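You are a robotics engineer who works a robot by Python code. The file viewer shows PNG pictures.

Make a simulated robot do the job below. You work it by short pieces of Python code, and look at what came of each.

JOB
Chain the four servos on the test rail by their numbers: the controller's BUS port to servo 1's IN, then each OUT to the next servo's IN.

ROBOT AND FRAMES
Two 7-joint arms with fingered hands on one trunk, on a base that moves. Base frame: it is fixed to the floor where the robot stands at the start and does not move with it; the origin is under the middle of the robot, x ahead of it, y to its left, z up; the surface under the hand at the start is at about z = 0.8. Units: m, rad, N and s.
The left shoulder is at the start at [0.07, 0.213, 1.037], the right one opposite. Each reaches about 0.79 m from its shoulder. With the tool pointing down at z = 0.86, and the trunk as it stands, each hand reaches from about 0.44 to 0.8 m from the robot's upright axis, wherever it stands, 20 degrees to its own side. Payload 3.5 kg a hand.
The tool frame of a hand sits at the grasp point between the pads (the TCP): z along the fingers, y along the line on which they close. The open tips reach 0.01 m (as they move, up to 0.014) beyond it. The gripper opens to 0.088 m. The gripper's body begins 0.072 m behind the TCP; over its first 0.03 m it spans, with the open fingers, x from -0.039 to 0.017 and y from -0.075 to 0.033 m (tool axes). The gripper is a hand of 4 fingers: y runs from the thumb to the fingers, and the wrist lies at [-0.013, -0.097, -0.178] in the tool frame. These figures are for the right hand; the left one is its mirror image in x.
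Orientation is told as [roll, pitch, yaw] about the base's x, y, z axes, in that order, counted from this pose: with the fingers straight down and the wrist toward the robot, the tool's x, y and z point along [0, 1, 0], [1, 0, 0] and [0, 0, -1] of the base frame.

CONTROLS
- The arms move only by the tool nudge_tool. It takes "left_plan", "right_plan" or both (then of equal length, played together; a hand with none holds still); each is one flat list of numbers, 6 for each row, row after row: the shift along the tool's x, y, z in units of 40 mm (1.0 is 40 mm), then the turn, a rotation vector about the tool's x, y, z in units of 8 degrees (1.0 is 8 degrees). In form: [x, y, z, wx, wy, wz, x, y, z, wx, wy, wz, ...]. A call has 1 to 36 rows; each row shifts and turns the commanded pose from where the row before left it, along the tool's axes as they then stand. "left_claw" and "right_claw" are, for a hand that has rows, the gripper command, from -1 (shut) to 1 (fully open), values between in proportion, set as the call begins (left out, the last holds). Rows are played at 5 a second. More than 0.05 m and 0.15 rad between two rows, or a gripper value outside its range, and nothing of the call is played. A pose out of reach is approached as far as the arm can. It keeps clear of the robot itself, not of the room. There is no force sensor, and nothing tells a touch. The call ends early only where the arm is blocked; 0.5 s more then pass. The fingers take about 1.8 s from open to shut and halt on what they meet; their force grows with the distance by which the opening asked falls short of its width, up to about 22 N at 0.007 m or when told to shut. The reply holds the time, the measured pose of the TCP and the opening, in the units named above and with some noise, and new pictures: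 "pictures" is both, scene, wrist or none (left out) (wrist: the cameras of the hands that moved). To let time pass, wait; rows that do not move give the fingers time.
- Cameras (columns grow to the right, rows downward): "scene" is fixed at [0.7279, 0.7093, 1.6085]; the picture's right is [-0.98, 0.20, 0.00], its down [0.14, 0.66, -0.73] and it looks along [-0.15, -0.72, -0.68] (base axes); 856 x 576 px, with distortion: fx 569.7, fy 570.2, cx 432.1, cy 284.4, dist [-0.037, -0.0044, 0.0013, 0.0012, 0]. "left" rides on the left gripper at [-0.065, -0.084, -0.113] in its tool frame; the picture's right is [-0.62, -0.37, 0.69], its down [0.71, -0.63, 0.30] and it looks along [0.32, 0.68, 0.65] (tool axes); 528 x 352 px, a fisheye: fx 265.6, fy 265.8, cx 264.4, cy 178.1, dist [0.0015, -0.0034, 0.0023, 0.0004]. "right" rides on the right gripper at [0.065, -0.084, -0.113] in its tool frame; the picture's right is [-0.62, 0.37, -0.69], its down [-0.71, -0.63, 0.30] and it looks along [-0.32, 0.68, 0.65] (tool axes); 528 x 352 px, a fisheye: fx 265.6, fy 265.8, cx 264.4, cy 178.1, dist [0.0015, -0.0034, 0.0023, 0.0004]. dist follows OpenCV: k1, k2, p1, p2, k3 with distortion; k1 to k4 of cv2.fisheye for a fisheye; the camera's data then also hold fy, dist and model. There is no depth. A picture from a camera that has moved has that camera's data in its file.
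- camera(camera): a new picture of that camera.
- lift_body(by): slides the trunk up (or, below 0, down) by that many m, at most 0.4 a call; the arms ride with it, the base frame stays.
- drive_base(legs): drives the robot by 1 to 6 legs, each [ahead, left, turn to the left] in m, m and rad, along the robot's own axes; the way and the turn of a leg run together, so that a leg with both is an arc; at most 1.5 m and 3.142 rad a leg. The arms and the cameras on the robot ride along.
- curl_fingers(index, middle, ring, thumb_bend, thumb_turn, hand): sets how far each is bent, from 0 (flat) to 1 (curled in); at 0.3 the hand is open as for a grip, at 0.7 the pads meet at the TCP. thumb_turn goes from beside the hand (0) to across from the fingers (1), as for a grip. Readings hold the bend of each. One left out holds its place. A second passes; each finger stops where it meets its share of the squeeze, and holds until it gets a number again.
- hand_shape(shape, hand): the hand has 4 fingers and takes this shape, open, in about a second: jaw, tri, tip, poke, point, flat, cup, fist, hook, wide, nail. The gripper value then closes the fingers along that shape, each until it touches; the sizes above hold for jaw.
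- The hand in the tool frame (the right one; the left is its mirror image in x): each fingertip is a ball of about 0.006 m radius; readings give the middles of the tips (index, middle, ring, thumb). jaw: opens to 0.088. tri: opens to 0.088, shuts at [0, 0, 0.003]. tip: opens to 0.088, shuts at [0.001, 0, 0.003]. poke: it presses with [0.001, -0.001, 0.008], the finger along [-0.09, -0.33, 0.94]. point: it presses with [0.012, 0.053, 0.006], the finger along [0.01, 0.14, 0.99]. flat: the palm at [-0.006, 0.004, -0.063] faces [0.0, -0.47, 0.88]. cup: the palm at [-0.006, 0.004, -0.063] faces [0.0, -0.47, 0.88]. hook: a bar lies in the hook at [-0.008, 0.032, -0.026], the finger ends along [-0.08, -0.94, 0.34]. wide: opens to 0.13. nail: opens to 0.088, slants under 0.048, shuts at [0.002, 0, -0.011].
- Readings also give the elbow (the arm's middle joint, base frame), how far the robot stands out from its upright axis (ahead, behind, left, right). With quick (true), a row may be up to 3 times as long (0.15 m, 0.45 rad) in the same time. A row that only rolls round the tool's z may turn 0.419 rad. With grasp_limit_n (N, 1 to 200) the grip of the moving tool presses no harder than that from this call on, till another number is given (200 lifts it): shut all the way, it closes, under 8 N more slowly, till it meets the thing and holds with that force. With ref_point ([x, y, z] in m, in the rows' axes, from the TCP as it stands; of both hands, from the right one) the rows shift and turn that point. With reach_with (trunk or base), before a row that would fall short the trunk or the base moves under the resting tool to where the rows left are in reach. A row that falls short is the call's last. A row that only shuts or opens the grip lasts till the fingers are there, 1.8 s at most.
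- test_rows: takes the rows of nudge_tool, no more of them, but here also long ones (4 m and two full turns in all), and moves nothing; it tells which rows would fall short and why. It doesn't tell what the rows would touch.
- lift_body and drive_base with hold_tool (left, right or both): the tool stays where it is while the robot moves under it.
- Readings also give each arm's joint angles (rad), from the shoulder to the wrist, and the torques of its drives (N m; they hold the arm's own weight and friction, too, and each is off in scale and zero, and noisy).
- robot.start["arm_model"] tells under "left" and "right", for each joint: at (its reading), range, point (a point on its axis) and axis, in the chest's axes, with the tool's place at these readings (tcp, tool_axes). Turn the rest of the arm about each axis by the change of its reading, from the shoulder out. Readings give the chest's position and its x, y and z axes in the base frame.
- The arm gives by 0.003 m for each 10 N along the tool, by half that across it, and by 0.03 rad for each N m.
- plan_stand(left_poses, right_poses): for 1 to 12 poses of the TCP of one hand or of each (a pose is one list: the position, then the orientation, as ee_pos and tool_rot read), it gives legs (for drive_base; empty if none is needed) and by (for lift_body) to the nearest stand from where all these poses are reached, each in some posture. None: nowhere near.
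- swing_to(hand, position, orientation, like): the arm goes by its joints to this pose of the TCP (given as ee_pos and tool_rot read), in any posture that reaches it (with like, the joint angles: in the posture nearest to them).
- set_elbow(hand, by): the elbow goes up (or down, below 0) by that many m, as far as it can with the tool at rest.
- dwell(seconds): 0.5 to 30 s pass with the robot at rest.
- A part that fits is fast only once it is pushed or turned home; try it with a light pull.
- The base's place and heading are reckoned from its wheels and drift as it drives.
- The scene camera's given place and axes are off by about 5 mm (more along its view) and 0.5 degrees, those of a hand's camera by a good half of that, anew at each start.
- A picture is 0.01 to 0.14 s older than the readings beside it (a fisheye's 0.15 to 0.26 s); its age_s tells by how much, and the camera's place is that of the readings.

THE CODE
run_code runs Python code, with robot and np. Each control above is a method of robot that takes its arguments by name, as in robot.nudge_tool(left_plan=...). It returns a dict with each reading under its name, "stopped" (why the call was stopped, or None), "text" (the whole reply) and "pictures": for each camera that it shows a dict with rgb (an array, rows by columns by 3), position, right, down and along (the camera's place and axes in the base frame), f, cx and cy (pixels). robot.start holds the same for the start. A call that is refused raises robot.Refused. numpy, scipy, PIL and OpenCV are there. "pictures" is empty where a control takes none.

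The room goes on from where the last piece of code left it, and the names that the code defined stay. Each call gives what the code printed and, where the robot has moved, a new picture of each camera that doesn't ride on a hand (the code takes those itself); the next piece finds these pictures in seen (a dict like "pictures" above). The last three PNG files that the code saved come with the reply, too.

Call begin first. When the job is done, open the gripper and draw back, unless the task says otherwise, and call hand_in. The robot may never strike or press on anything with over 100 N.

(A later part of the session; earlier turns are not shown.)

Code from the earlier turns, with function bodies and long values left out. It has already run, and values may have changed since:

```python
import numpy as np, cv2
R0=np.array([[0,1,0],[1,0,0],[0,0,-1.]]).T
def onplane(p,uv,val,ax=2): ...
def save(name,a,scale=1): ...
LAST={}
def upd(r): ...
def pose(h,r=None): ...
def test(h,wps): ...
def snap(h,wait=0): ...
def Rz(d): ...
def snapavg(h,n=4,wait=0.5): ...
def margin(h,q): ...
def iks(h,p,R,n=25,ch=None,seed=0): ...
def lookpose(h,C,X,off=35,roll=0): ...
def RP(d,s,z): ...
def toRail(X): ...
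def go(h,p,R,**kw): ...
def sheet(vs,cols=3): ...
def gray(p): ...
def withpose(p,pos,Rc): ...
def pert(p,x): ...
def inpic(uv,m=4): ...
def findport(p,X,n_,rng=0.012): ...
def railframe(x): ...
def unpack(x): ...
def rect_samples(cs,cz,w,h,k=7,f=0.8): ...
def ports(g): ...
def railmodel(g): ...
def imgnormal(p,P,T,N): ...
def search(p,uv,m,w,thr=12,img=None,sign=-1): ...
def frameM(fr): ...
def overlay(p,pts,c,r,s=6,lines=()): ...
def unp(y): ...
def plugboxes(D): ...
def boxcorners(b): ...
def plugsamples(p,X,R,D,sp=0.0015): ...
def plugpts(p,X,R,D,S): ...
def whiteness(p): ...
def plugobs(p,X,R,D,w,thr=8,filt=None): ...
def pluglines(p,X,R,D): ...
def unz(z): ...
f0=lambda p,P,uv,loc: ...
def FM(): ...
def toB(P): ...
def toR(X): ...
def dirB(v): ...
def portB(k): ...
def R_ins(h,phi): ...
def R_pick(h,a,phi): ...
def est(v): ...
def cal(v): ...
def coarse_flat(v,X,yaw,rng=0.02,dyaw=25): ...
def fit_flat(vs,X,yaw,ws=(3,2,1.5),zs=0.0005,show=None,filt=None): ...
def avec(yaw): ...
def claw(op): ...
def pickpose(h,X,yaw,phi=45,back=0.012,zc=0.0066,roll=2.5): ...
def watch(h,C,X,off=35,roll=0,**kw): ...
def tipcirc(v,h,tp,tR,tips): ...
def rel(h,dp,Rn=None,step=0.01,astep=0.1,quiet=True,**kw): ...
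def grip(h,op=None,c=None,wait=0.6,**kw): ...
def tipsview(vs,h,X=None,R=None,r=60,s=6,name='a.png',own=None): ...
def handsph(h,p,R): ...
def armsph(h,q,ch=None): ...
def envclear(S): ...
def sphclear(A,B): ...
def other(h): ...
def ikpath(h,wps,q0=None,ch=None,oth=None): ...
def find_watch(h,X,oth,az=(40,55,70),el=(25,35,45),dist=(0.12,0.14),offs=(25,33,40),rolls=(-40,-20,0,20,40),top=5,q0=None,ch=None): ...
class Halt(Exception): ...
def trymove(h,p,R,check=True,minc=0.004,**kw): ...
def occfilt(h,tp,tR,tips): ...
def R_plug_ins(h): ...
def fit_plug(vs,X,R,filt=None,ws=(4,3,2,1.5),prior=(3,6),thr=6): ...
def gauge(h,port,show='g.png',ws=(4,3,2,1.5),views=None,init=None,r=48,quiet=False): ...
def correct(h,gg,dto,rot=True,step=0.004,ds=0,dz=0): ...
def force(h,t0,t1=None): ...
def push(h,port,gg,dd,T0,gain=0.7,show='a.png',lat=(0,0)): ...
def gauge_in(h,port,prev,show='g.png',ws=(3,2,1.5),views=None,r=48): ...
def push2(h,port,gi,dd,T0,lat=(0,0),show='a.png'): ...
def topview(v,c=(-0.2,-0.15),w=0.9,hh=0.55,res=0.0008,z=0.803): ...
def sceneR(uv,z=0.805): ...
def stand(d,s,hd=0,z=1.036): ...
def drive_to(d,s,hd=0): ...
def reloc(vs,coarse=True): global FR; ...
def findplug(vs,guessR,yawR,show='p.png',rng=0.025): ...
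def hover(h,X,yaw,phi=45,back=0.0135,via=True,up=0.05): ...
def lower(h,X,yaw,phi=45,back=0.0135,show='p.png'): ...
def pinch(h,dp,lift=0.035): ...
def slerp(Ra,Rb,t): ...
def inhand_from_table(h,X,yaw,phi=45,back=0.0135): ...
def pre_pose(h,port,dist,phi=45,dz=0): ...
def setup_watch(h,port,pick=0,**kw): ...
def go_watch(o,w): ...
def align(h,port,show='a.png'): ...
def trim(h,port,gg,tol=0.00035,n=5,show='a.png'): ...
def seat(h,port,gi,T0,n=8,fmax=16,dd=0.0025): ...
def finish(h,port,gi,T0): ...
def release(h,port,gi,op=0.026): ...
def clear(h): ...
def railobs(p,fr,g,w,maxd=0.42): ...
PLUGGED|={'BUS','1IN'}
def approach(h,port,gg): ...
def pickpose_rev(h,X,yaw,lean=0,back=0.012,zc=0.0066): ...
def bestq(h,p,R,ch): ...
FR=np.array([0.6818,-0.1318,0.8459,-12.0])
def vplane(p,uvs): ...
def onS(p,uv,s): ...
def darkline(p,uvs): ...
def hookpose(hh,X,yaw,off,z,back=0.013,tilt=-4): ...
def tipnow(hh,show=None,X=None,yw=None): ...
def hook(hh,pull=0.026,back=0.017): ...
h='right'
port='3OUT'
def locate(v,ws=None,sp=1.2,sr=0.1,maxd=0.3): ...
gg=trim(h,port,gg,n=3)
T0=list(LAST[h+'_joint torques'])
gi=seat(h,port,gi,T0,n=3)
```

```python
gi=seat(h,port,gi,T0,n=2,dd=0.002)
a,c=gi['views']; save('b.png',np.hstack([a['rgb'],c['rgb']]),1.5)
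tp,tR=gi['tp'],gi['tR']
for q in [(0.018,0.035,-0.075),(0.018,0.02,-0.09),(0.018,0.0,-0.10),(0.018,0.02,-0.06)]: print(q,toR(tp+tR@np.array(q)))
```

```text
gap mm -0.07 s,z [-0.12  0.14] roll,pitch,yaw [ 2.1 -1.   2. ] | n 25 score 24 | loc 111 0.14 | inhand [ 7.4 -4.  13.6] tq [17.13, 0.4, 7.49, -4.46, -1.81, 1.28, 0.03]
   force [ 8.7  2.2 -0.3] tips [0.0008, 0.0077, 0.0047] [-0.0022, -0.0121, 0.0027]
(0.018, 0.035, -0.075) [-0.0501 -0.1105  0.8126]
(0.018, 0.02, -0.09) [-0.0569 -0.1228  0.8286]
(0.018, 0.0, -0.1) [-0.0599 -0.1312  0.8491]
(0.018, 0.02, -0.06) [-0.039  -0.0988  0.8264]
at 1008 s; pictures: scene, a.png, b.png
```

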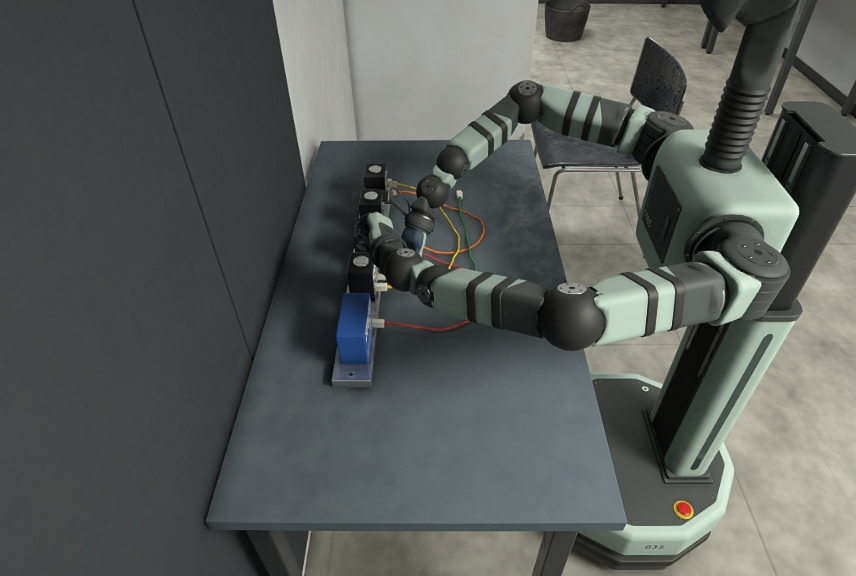

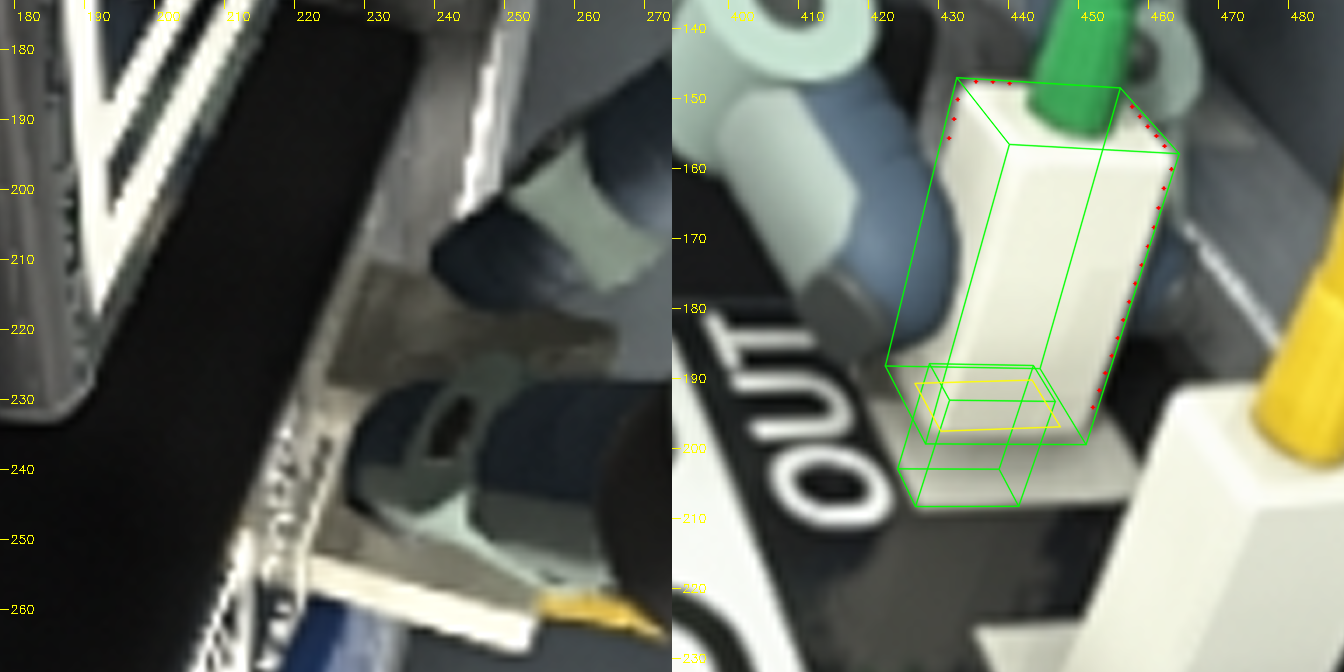

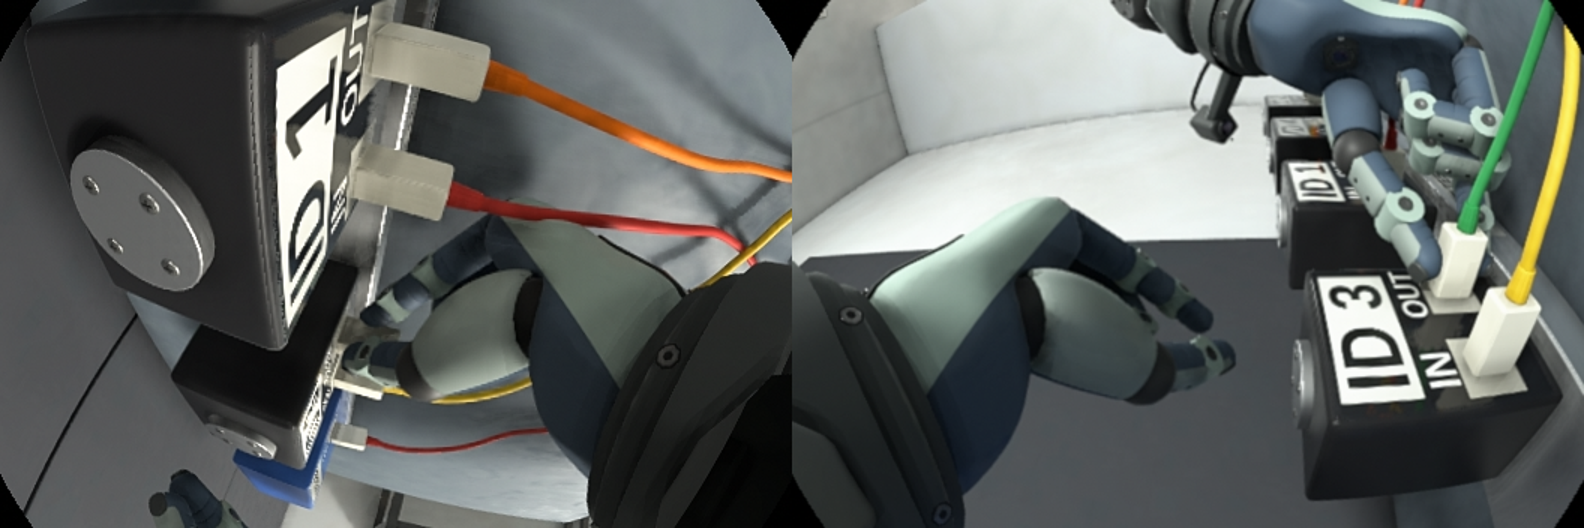

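```python
gi=finish(h,port,gi,T0)
```

```text
gap mm -0.46 s,z [-0.11  0.11] roll,pitch,yaw [ 1.1 -1.1  2.1] | n 26 score 25 | loc 112 0.16 | inhand [ 6.9 -3.6 12.8] tq [17.3, 0.92, 7.47, -5.66, -1.94, 1.83, 0.08]
   force [12.1  2.6 -0.8] tips [0.0008, 0.0077, 0.0047] [-0.0022, -0.0121, 0.0027]
gap mm -0.43 s,z [-0.11  0.13] roll,pitch,yaw [2.1 0.3 2. ] | n 24 score 22 | loc 110 0.14 | inhand [ 8.5 -4.2 13.7] tq [16.63, 0.21, 7.11, -2.8, -1.41, 0.58, 0.0]
   force [3.7 0.9 0.1] tips [0.0002, 0.008, 0.0041] [-0.0013, -0.0115, 0.0029]
gap mm -0.22 s,z [-0.12  0.19] roll,pitch,yaw [2.1 3.  1.8] | n 26 score 23 | loc 112 0.14 | inhand [10.9 -3.9 14.3] tq [16.03, 0.83, 6.95, -2.11, -1.22, 0.24, -0.03]
   force [ 0.5 -0.8  1.1] tips [0.0047, 0.0077, 0.0046] [0.0002, -0.0125, 0.0034]
gap mm 0.06 s,z [-0.15  0.24] roll,pitch,yaw [2.6 6.  2.9] | n 26 score 16 | loc 112 0.13 | inhand [10.5 -3.3 15.1] tq [16.07, -0.07, 7.09, -0.36, -1.19, -0.39, -0.13]
   force [-3.1 -0.5  1.8] tips [0.0008, 0.007, 0.0041] [0.0002, -0.0125, 0.0034]
gap mm 0.14 s,z [-0.13  0.17] roll,pitch,yaw [1.  1.3 2.7] | n 26 score 22 | loc 115 0.14 | inhand [ 8.6 -4.2 14.6] tq [16.29, -0.07, 7.05, -1.36, -1.35, 0.12, -0.1]
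   force [0.8 0.8 0.6] tips [0.0011, 0.0071, 0.004] [-0.0014, -0.0144, 0.0032]
at 1016 s; pictures: scene, b.png
```

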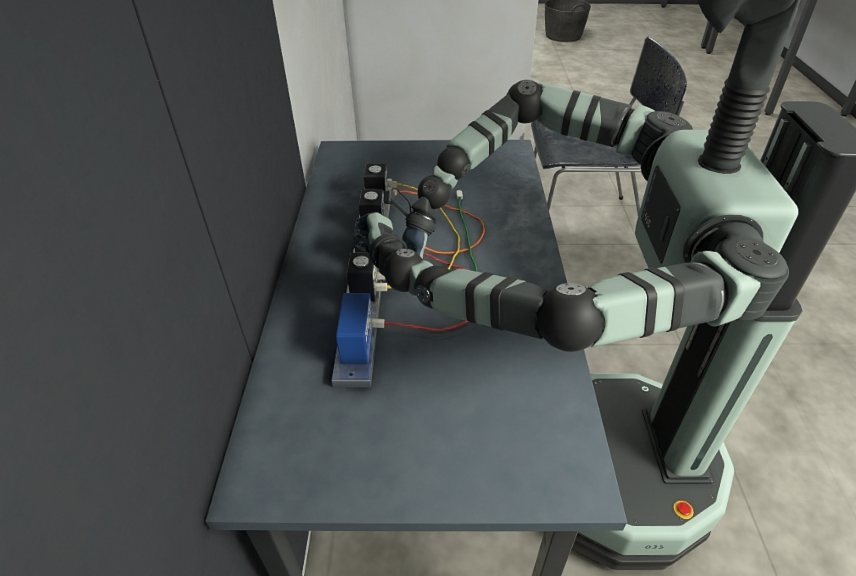

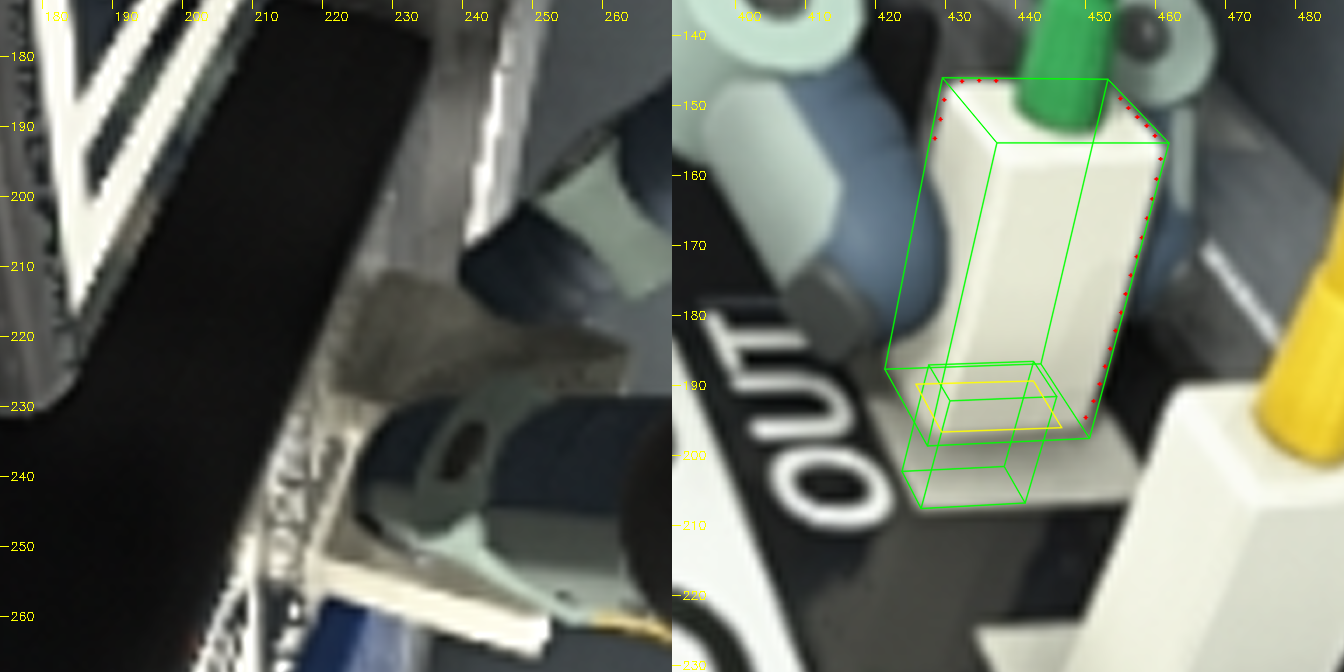

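```python
gi=push2(h,port,gi,0.0025,T0,show=None)
grip(h,0.026)
rel(h,dirB([-0.008,-0.003,0]),Rz(-5)@pose(h)[1],step=0.003,astep=0.03)
rel(h,dirB([-0.008,-0.014,0]),Rz(-12)@pose(h)[1],step=0.004,astep=0.04)
v1=snap('right',0.5); c1=snap('left')
rel(h,dirB([-0.006,-0.003,0.035]),step=0.006)
gi=gauge_in(h,port,gi,show='a.png'); PLUGGED.add(port); a,c=gi['views']; save('b.png',np.vstack([np.hstack([v1['rgb'],c1['rgb']]),np.hstack([a['rgb'],c['rgb']])]),1.3)
```

```text
gap mm 0.18 s,z [-0.11  0.12] roll,pitch,yaw [ 0.5 -1.2  1.3] | n 26 score 24 | loc 113 0.14 | inhand [ 7.8 -4.3 13.7] tq [17.08, -0.07, 7.69, -2.46, -1.74, 0.53, -0.08]
   force [3.7 1.7 1.1] tips [0.0011, 0.0071, 0.004] [-0.003, -0.0129, 0.0036]
gap mm 0.16 s,z [-0.14  0.21] roll,pitch,yaw [-0.1 -0.7  0.9] | n 37 score 32 | loc 123 0.16 | inhand [ 4.2 29.5 44.7] tq [14.54, -0.35, 6.87, -1.33, -1.0, 0.16, -0.1]
at 1024 s; pictures: scene, a.png, b.png
```

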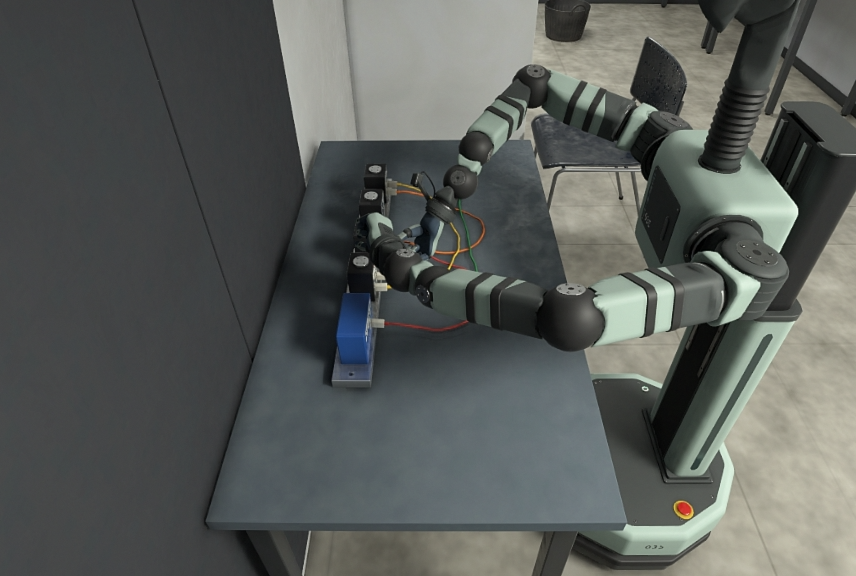

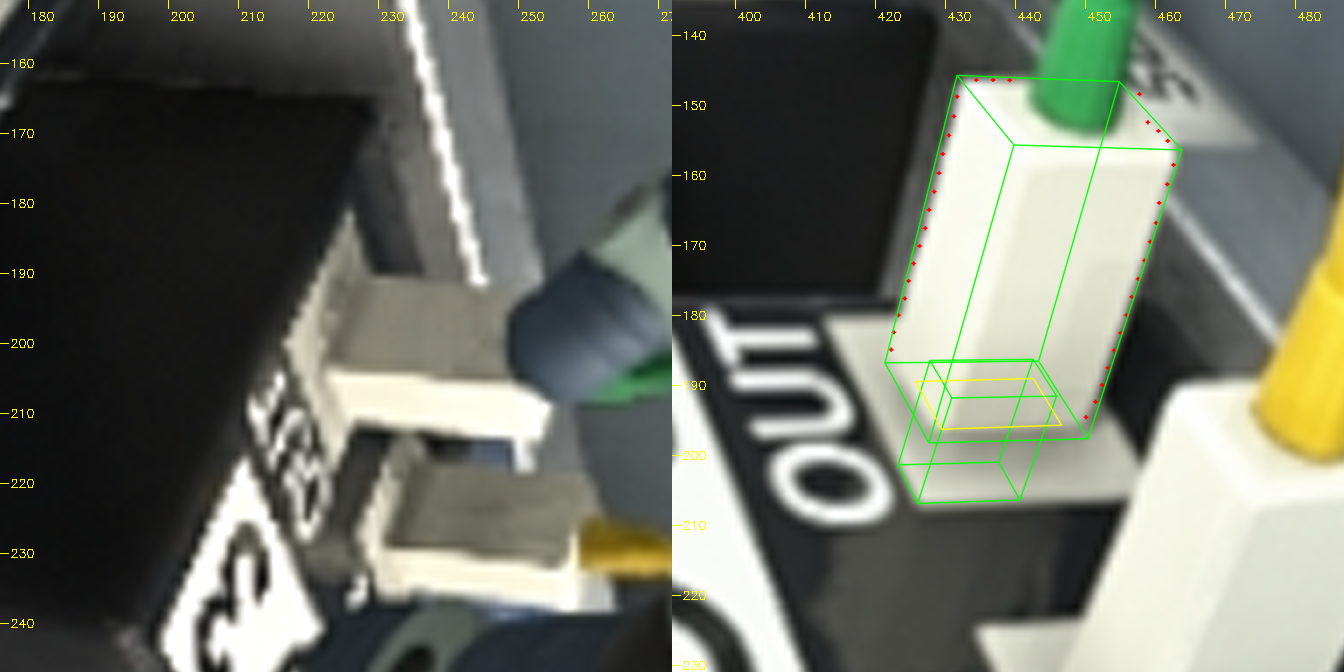

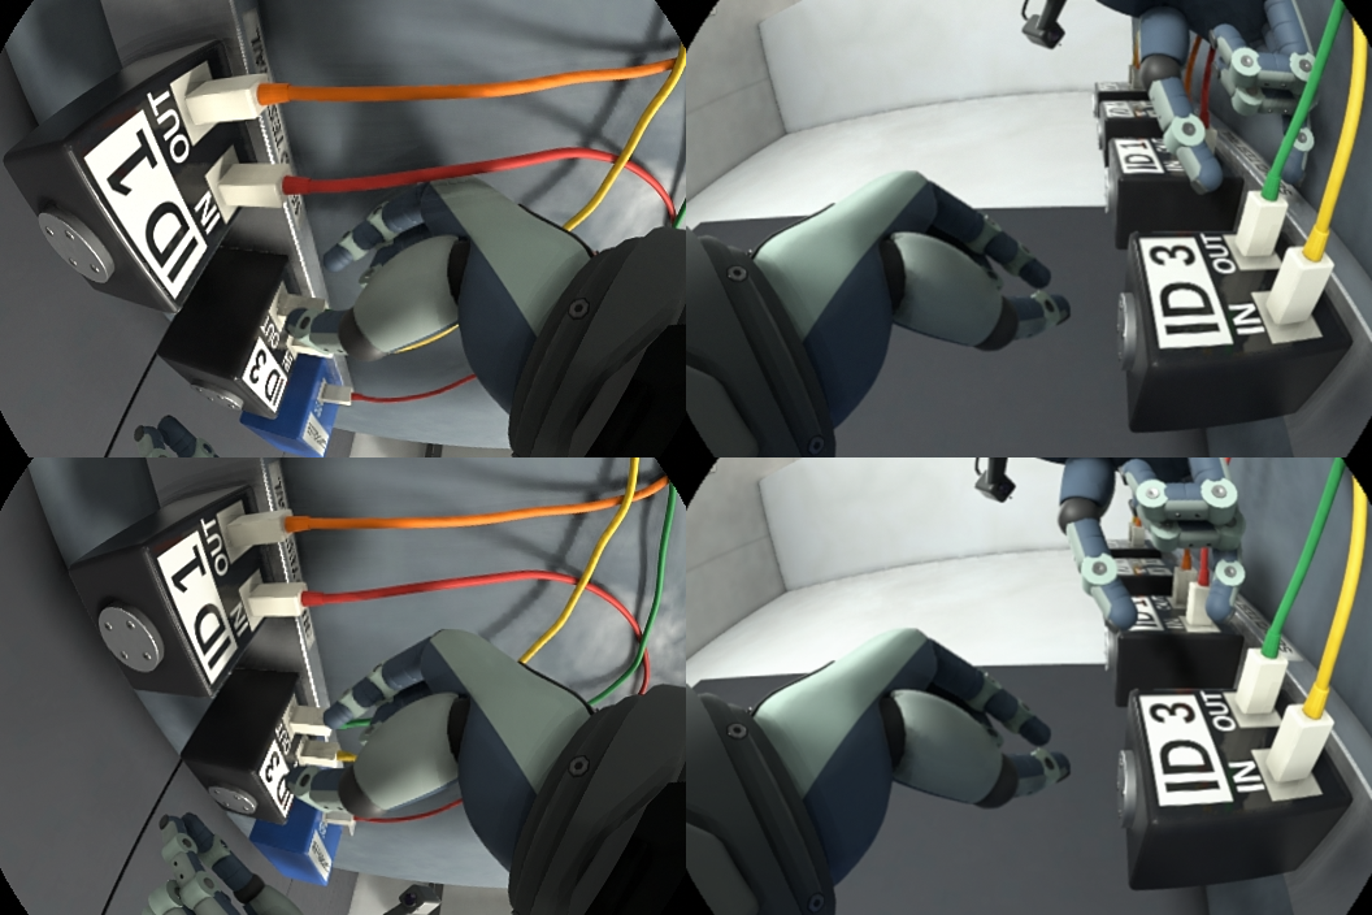

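```python
rel('left',dirB([-0.05,0.06,0.08]),step=0.03)
rel('right',dirB([-0.015,-0.005,0.09]),step=0.02)
Rup=Rz(FR[3])@R0
trymove('left',toB([-0.12,0.22,1.06]),slerp(pose('left')[1],Rup,0.6))
trymove('right',toB([-0.09,-0.25,1.03]),slerp(pose('right')[1],Rup,0.5))
trymove('right',toB([-0.15,-0.50,1.03]),Rup)
a=snapavg('right',3); save('a.png',a['rgb'],2)
g0=sceneR((460,195)); print(g0)
X,yaw=findplug([a],g0,-90,show='p.png')
```

```text
left at [0.6091 0.1205 1.0626] err mm [-1.3  3.9  2.6] deg [-0.4  0.2 -0.1] open 0.007 t 1029.4
right at [ 0.5435 -0.3495  1.0285] err mm [-0.6  0.2 -1.5] deg [ 0.4 -0.4 -0.1] open 0.0259 t 1032.4
right at [ 0.4356 -0.5858  1.0337] err mm [ 1.2 -3.6  3.7] deg [-0.2  0.2 -0.1] open 0.0259 t 1035.4
[-0.182  -0.3811  0.805 ]
match 0.86
plug [ 0.4246 -0.4811  0.8046] rail [-0.1802 -0.403   0.8046] yaw -99.1 rel -87.4 n 60 res px 0.28
at 1036 s; pictures: scene, a.png, p.png
```

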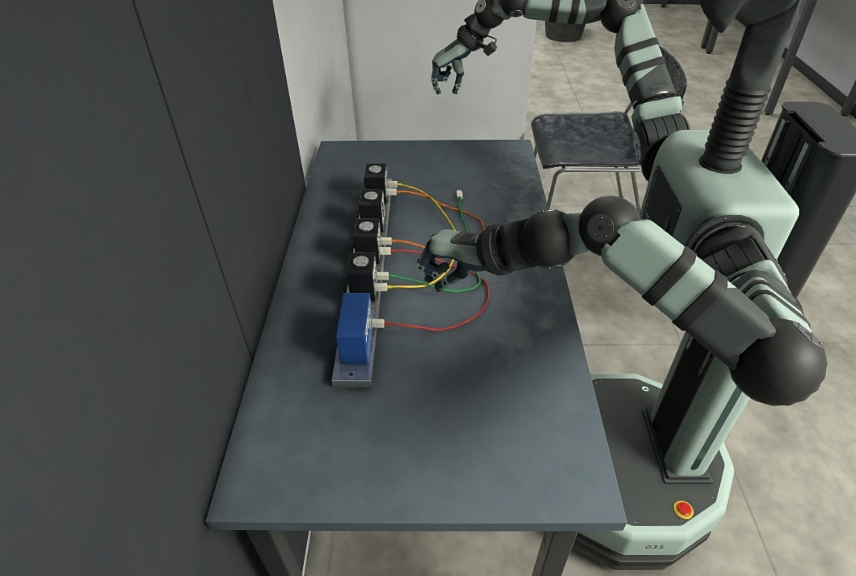

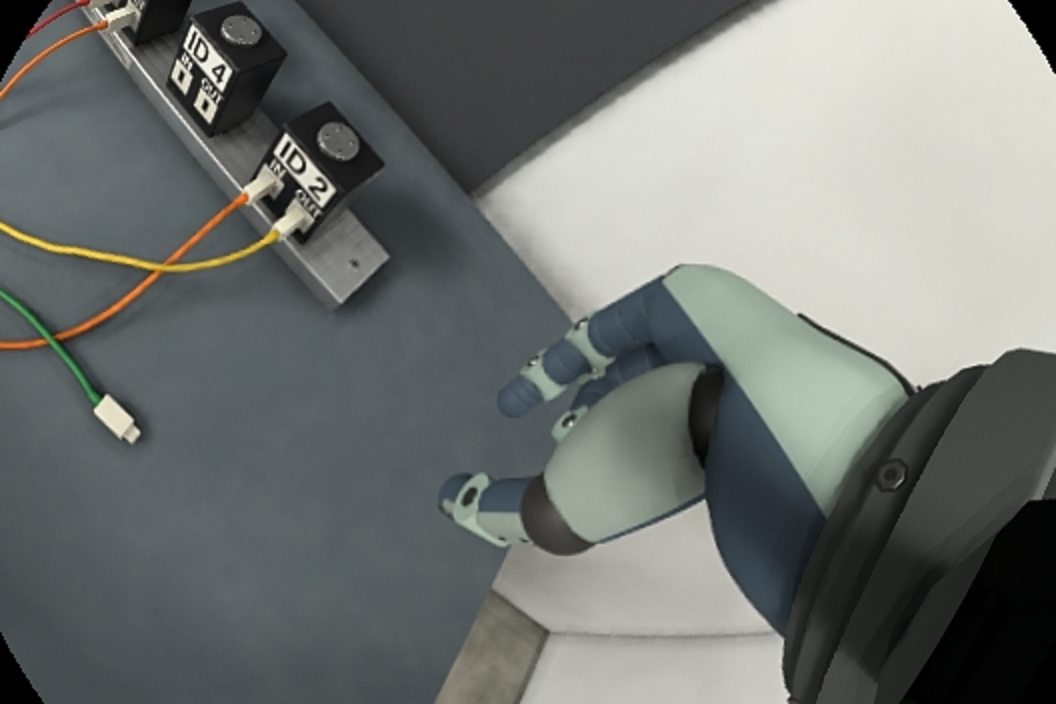

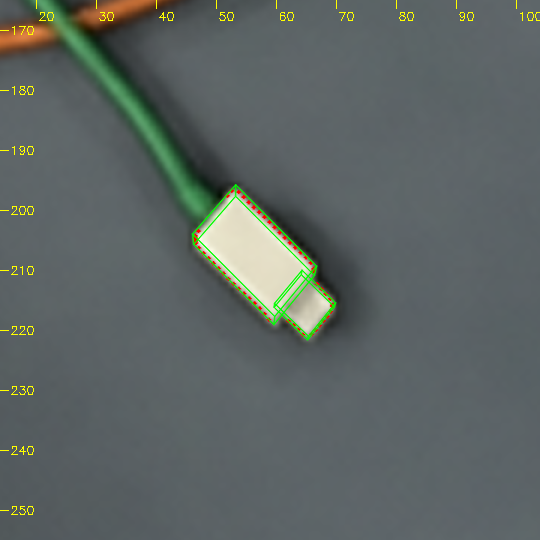

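```python
h='left'; port='4IN'
p,R=pickpose(h,X,yaw,45,0.012,roll=1); inhand_from_table(h,X,yaw,back=0.0125); pi_,Ri=pre_pose(h,port,0)
pw,Rw=lookpose('right',toB([-0.085,-0.23-0.104,0.905]),toB([-0.012,-0.23,0.846]),40,0)
for d0,s0 in ((-0.665,-0.26),(-0.665,-0.29),(-0.67,-0.32)):
    ch=stand(d0,s0); print(d0,s0,bestq(h,p,R,ch),bestq(h,pi_,Ri,ch),bestq('right',pw,Rw,ch))
ca=cal(a)
for uv in [(274,315),(350,322),(246,296)]: print('floor',toR(onplane(ca,uv,0.0)))
print(toR(LAST['right_elbow']))
```

```text
-0.665 -0.26 (0.59, [1.8, 0.2, 1.1, 1.9, 0.4, 0.7, 0.2]) (0.95, [1.7, 0.5, 1.1, 1.5, 0.3, 0.1, 1.8]) (0.68, [1.8, 0.3, 0.8, 1.0, -0.7, -0.2, -1.8])
-0.665 -0.29 (0.57, [1.8, 0.3, 1.1, 1.9, 0.4, 0.7, 0.1]) (0.96, [1.7, 0.6, 1.1, 1.6, 0.3, 0.0, 1.8]) (0.63, [1.7, 0.2, 0.8, 1.0, -0.6, -0.2, -1.8])
-0.67 -0.32 (0.53, [1.8, 0.4, 1.1, 2.0, 0.3, 0.7, -0.0]) (0.98, [1.7, 0.7, 1.1, 1.5, 0.3, -0.0, 1.7]) (0.56, [1.7, 0.2, 0.9, 0.9, -0.5, -0.3, -1.9])
floor [ 0.2385 -1.5271  0.    ]
floor [ 0.5739 -2.4081  0.    ]
floor [ 0.2308 -1.2786  0.    ]
[-0.5217 -0.4406  1.2388]
at 1036 s; pictures: none, as the robot has not moved
```

```python
trymove('right',toB([-0.13,-0.36,1.05]),Rup,right_claw=-0.85)
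trymove('left',toB([-0.15,0.15,1.06]),Rup)
drive_to(-0.665,-0.28)
trymove('right',toB([-0.13,-0.58,1.04]),Rz(FR[3]+35)@R0)
b_=snapavg('right',3); 
p,R=pickpose(h,X,yaw,45,0.012,roll=1)
trymove(h,toB([-0.17,-0.25,1.0]),slerp(Rup,R,0.5),left_claw=claw(0.024))
c=snapavg('left',3); reloc([b_,c])
trymove(h,p+[0,0,0.13],R)
a=snapavg(h,3); save('a.png',np.hstack([b_['rgb'],a['rgb']]),1.5)
X,yaw=findplug([a],toR(X),-87,show='p.png',rng=0.012)
```

```text
right at [ 0.4821 -0.4469  1.0487] err mm [-0.4  2.3 -1.3] deg [-0.2  0.2 -0.2] open 0.0068 t 1037.5
left at [0.571  0.0537 1.0585] err mm [ 4.3 -0.5 -1.5] deg [ 0.  -0.4  0.1] open 0.007 t 1039.3
stopped None robot [-0.6666 -0.2842  0.    ] -0.3450582875557533
right at [ 0.437  -0.6635  1.0419] err mm [-0.7  1.1  1.9] deg [-0.4  0.1 -0.2] open 0.0062 t 1043.5
left at [ 0.4654 -0.3306  1.0029] err mm [-0.3  2.8  2.9] deg [0.2 0.2 0. ] open 0.0237 t 1046.4
coarse 1 0.08
rail [  0.6831  -0.125    0.8459 -11.8098] change [ 0.   -1.77  0.   -0.07] [110, 146] res 0.16 [[0.0, -0.5, -0.3], [0.3, -0.3, 0.1]]
left at [ 0.4279 -0.4662  0.9381] err mm [ 0.4  0.7 -0.7] deg [-0.2 -0.  -0. ] open 0.0237 t 1048.7
match 0.90
plug [ 0.4247 -0.4803  0.8047] rail [-0.1802 -0.4007  0.8047] yaw -97.6 rel -85.8 n 61 res px 0.09
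at 1049 s; pictures: scene, a.png, p.png
```

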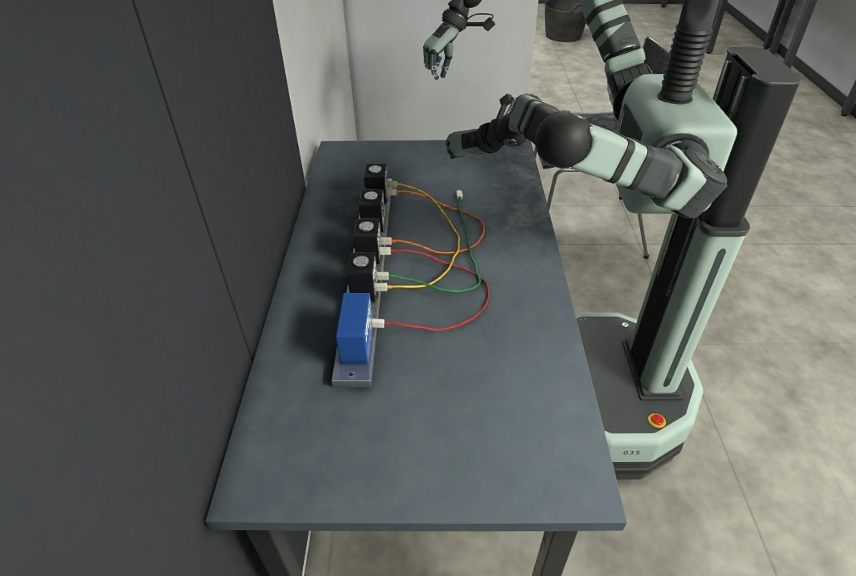

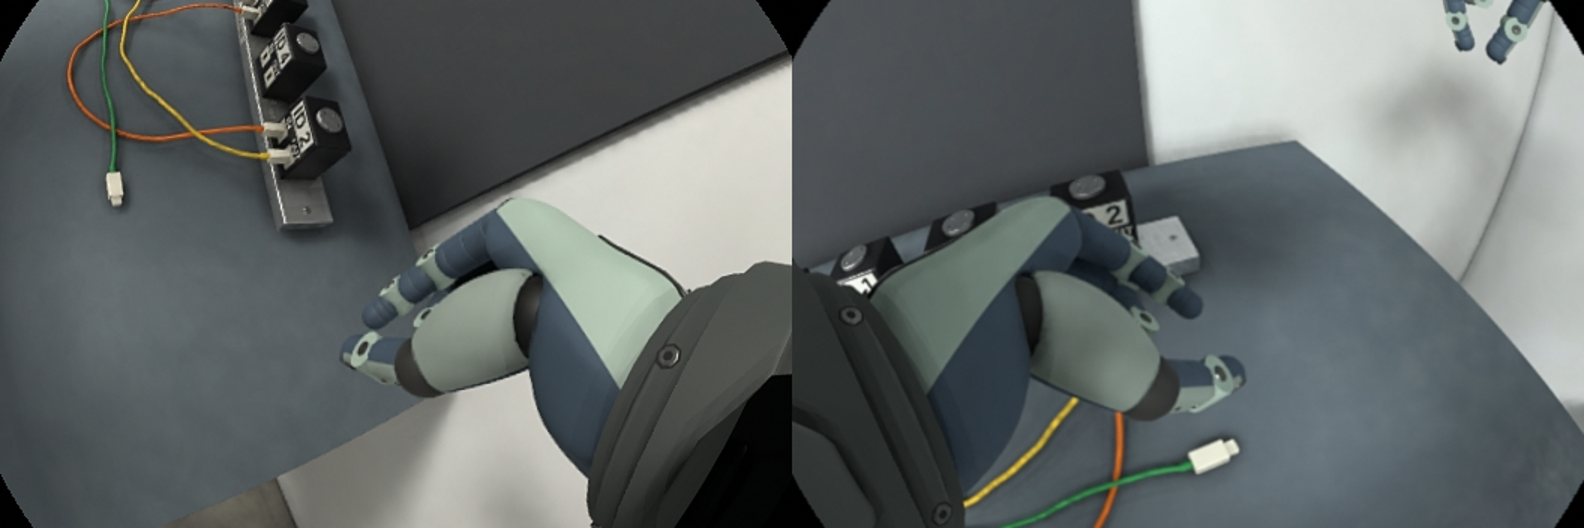

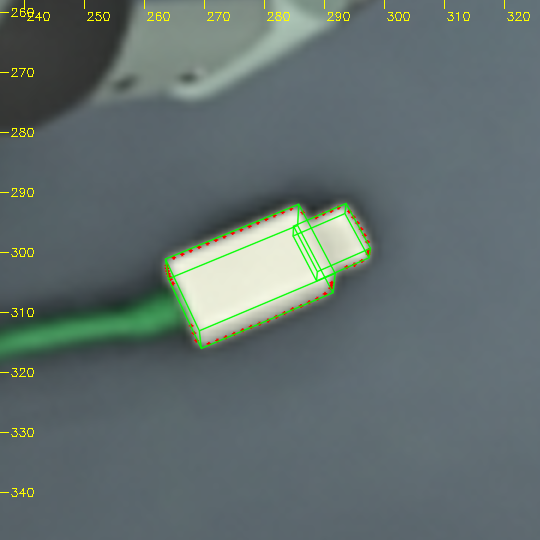

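```python
hover(h,X,yaw,back=0.012,via=False)
dp,X2,y2=lower(h,X,yaw,back=0.012,show='p.png')
a=pinch(h,dp+np.array([0,0,0.0008]),lift=0.035)
inhand_from_table(h,X2,y2,back=0.0125)
for i in range(3): r=upd(robot.dwell(seconds=0.5)); print(r['left_opening'],r['left_fingertips'][0],r['left_fingertips'][3])
```

```text
left at [ 0.427 -0.47   0.857] err mm [-0.2 -3.9 -1.8] deg [-0.1 -0.   0.2] open 0.0237 t 1050.4
plug [ 0.4239 -0.4809  0.8048] rail [-0.1809 -0.4014  0.8048] yaw -98.0 rel -86.2 n 40 res px 0.14
to go [  1.3  -2.7 -13.9]
down [-0.1793 -0.3858  0.809 ] force [ 0.1  1.3 -3.4]
open 0.0113 [-0.0009, 0.0085, 0.0023] [-0.0016, -0.0114, 0.0026]
open 0.0111 [-0.0016, 0.0098, 0.0029] [-0.0011, -0.0101, 0.0023]
0.0111 [-0.0016, 0.0098, 0.0029] [-0.0011, -0.0101, 0.0023]
0.0111 [-0.0016, 0.0098, 0.0029] [-0.0011, -0.0101, 0.0023]
0.0111 [-0.0016, 0.0098, 0.0029] [-0.0011, -0.0101, 0.0023]
at 1061 s; pictures: scene, p.png, q.png
```

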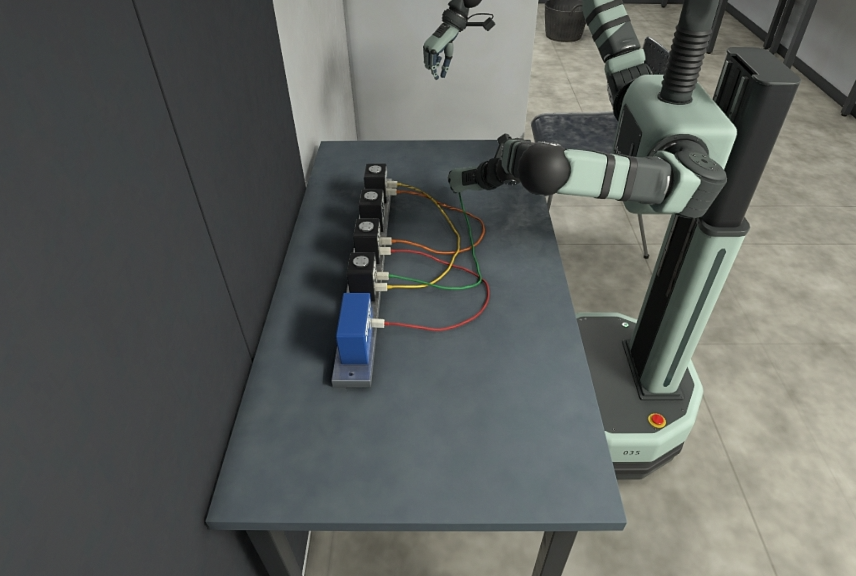

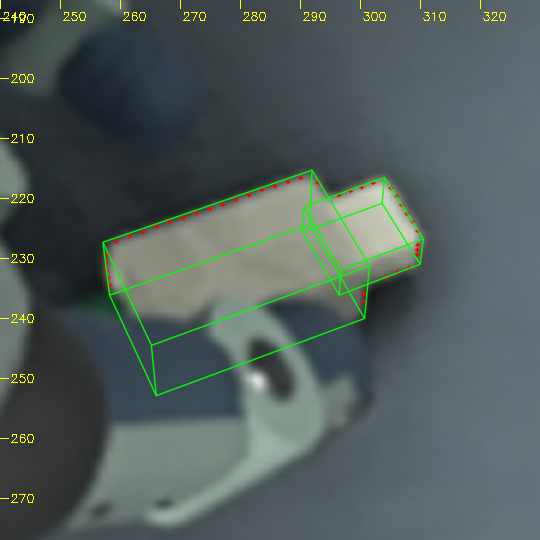

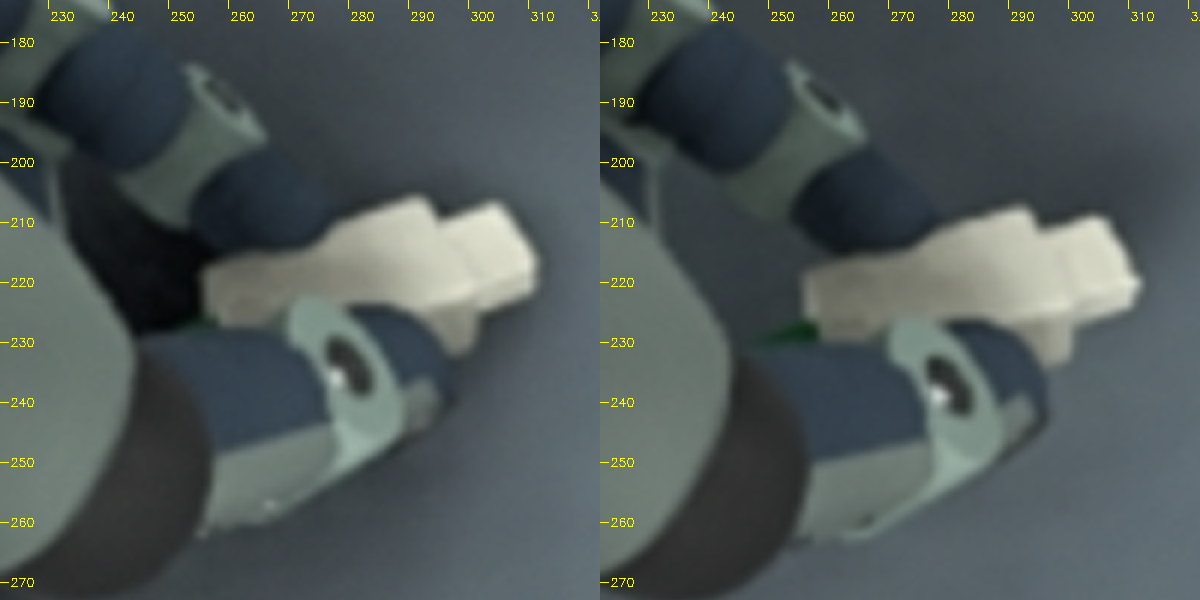

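```python
Rp=pose(h)[1]; pp,Ri=pre_pose(h,port,0.030)
wps=[(toB([-0.18,-0.365,0.94]),Rp),(toB([-0.15,-0.33,0.97]),slerp(Rp,Ri,0.5)),(toB([-0.10,-0.26,0.95]),Ri),(pp+dirB([-0.01,0,0.03]),Ri),(pp,Ri)]
print(test(h,wps)[:60]); print(ikpath(h,wps))
for p,R in wps[:3]: trymove(h,p,R,step=0.012,astep=0.08)
trymove('right',toB([-0.13,-0.46,1.04]),Rz(FR[3]+60)@R0)
a=snapavg('left',3); c=snapavg('right',3,0); save('a.png',np.hstack([a['rgb'],c['rgb']]),1.5)
reloc([a,c])
ow=setup_watch(h,port,top=8); print(LAST['left_fingertips'])
```

```text
every row is in reach
left fingertips at the last pose, as n
(array([1.5279, 0.7188, 1.4169, 1.6878, 0.4694, 0.1795, 1.639 ]), np.float64(1.363838448729946e-05), np.float64(0.4780600313990324), np.float64(0.007023279608534227), np.float64(0.2065766598008728))
left at [ 0.4323 -0.4472  0.9397] err mm [ 0.1 -1.8 -0.3] deg [0. 0. 0.] open 0.012 t 1063.4
left at [ 0.4675 -0.4149  0.9698] err mm [-1.2  2.4 -0.2] deg [-0.   0.1 -0.1] open 0.0107 t 1066.5
left at [ 0.5348 -0.3603  0.9498] err mm [ 2.8 -1.3 -0.2] deg [-0.1 -0.2  0.2] open 0.0107 t 1070.0
right at [ 0.4635 -0.5473  1.0416] err mm [1.8 1.4 1.6] deg [0.1 0.  0.2] open 0.0062 t 1071.4
coarse 4 0.24
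rail [  0.6831  -0.1248   0.8459 -11.8302] change [ 0.01  0.21  0.   -0.02] [178, 165] res 0.19 [[-0.1, 0.2, -0.5], [0.3, 0.3, -0.0]]
(70, 25, 0.14, 40, 0) [ 0.022 -0.218  0.938] [ 1.5   0.08  1.11  0.45 -0.64 -0.87 -1.82] 0.02 0.047
(55, 25, 0.14, 40, 0) [ 0.024 -0.227  0.938] [ 1.74  0.25  0.82  1.03 -0.6  -0.24 -1.84] 0.02 0.038
(70, 35, 0.14, 40, -20) [-0.004 -0.19   0.936] [ 1.66  0.05  0.93  0.59 -0.55 -0.9  -2.05] 0.019 0.028
[[-0.0016, 0.0098, 0.0029], [0.0073, -0.0014, -0.0496], [0.0208, -0.0035, -0.0561], [-0.0014, -0.0114, 0.003]]
at 1072 s; pictures: scene, a.png
```

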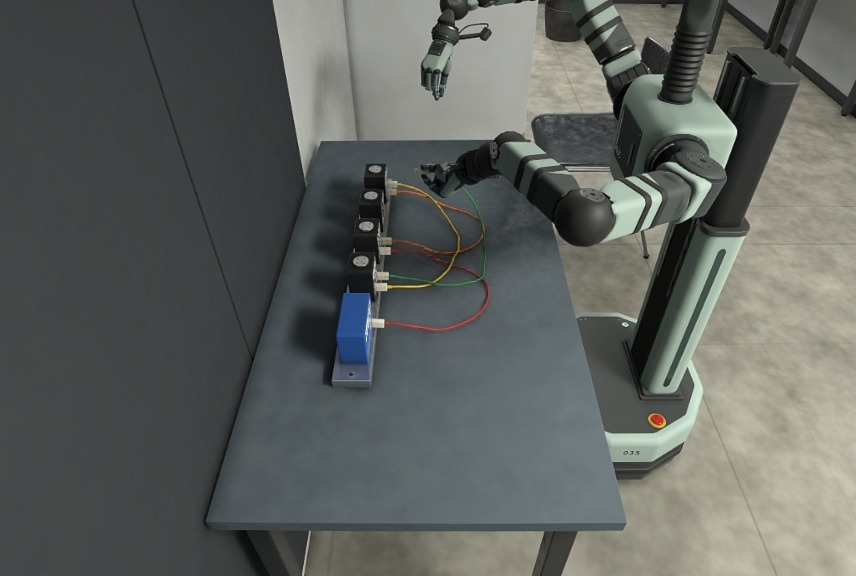

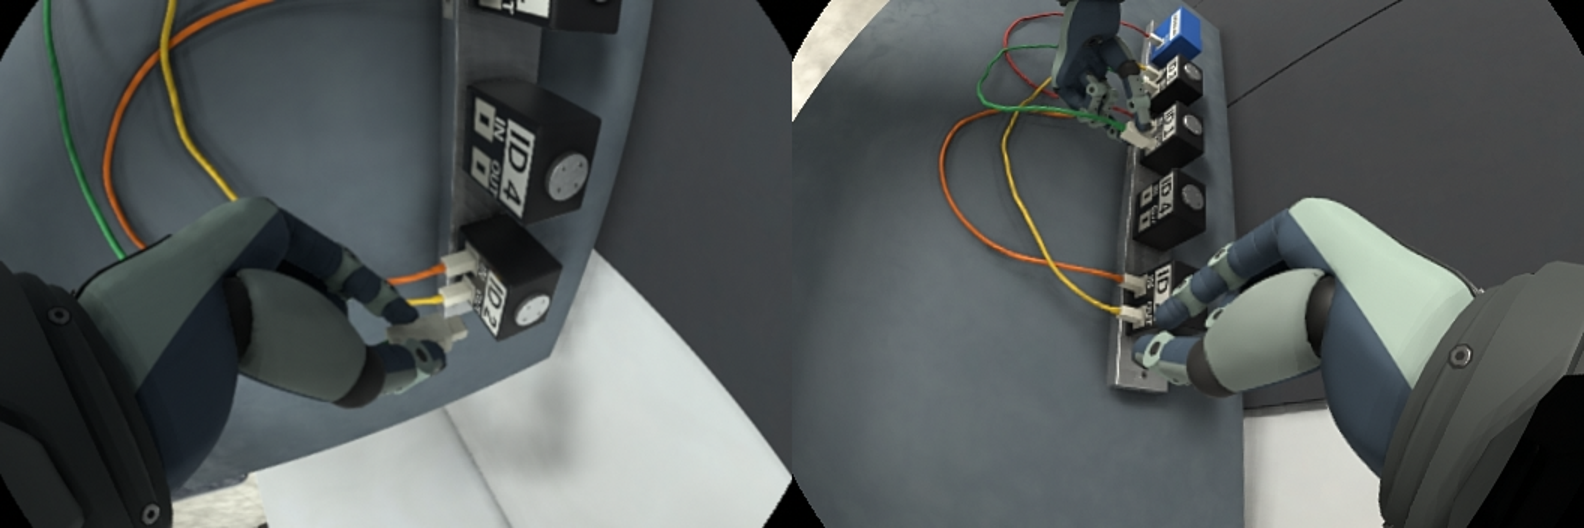

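```python
pp,Ri=pre_pose(h,port,0.030)
trymove(h,pp+dirB([-0.008,-0.006,0.035]),Ri,step=0.012); trymove(h,pp,Ri,step=0.008)
w=[o for o in ow if o[1][:2]==(55,25)][0]
go_watch('right',w)
a=snapavg('left',3); c=snapavg('right',3,0); save('a.png',np.hstack([a['rgb'],c['rgb']]),1.5)
reloc([a,c],coarse=False)
gg=gauge(h,port,show='p.png',ws=(7,5,4,3,2,1.5),views=(a,c))
```

```text
left at [ 0.5818 -0.3379  0.8807] err mm [-2.   2.4  0.7] deg [-0.1 -0.1  0. ] open 0.0107 t 1073.9
left at [ 0.5935 -0.3368  0.8448] err mm [ 0.6 -0.7 -0.2] deg [-0.  -0.2  0.2] open 0.0107 t 1075.3
right at [ 0.6316 -0.3883  0.987 ] err mm [-0.1 -1.1 -1.1] deg [-0.   0.2  0.2] open 0.0062 t 1078.2
right at [ 0.6591 -0.3534  0.9373] err mm [-0.4 -1.2 -0.8] deg [-0.1 -0.1 -0.2] open 0.0062 t 1079.6
rail [  0.6828  -0.1242   0.8459 -11.7749] change [-0.31  0.56  0.    0.06] [218, 248] res 0.18 [[0.2, -0.6, -0.6], [-0.0, 0.4, -0.9]]
tip d,s,z mm [-19.8   -1.63   1.36] front [-27.5   -1.6    1.04] roll,pitch,yaw [ 1.7 -2.3 -0.2] | n [35, 46] res 0.25 | loc 212 0.14 181 0.19 | inhand [-7.9 -1.4 15.9] tq [9.83, -0.91, 7.08, 0.83, -1.48, -0.03, 0.11]
at 1080 s; pictures: scene, a.png, p.png
```

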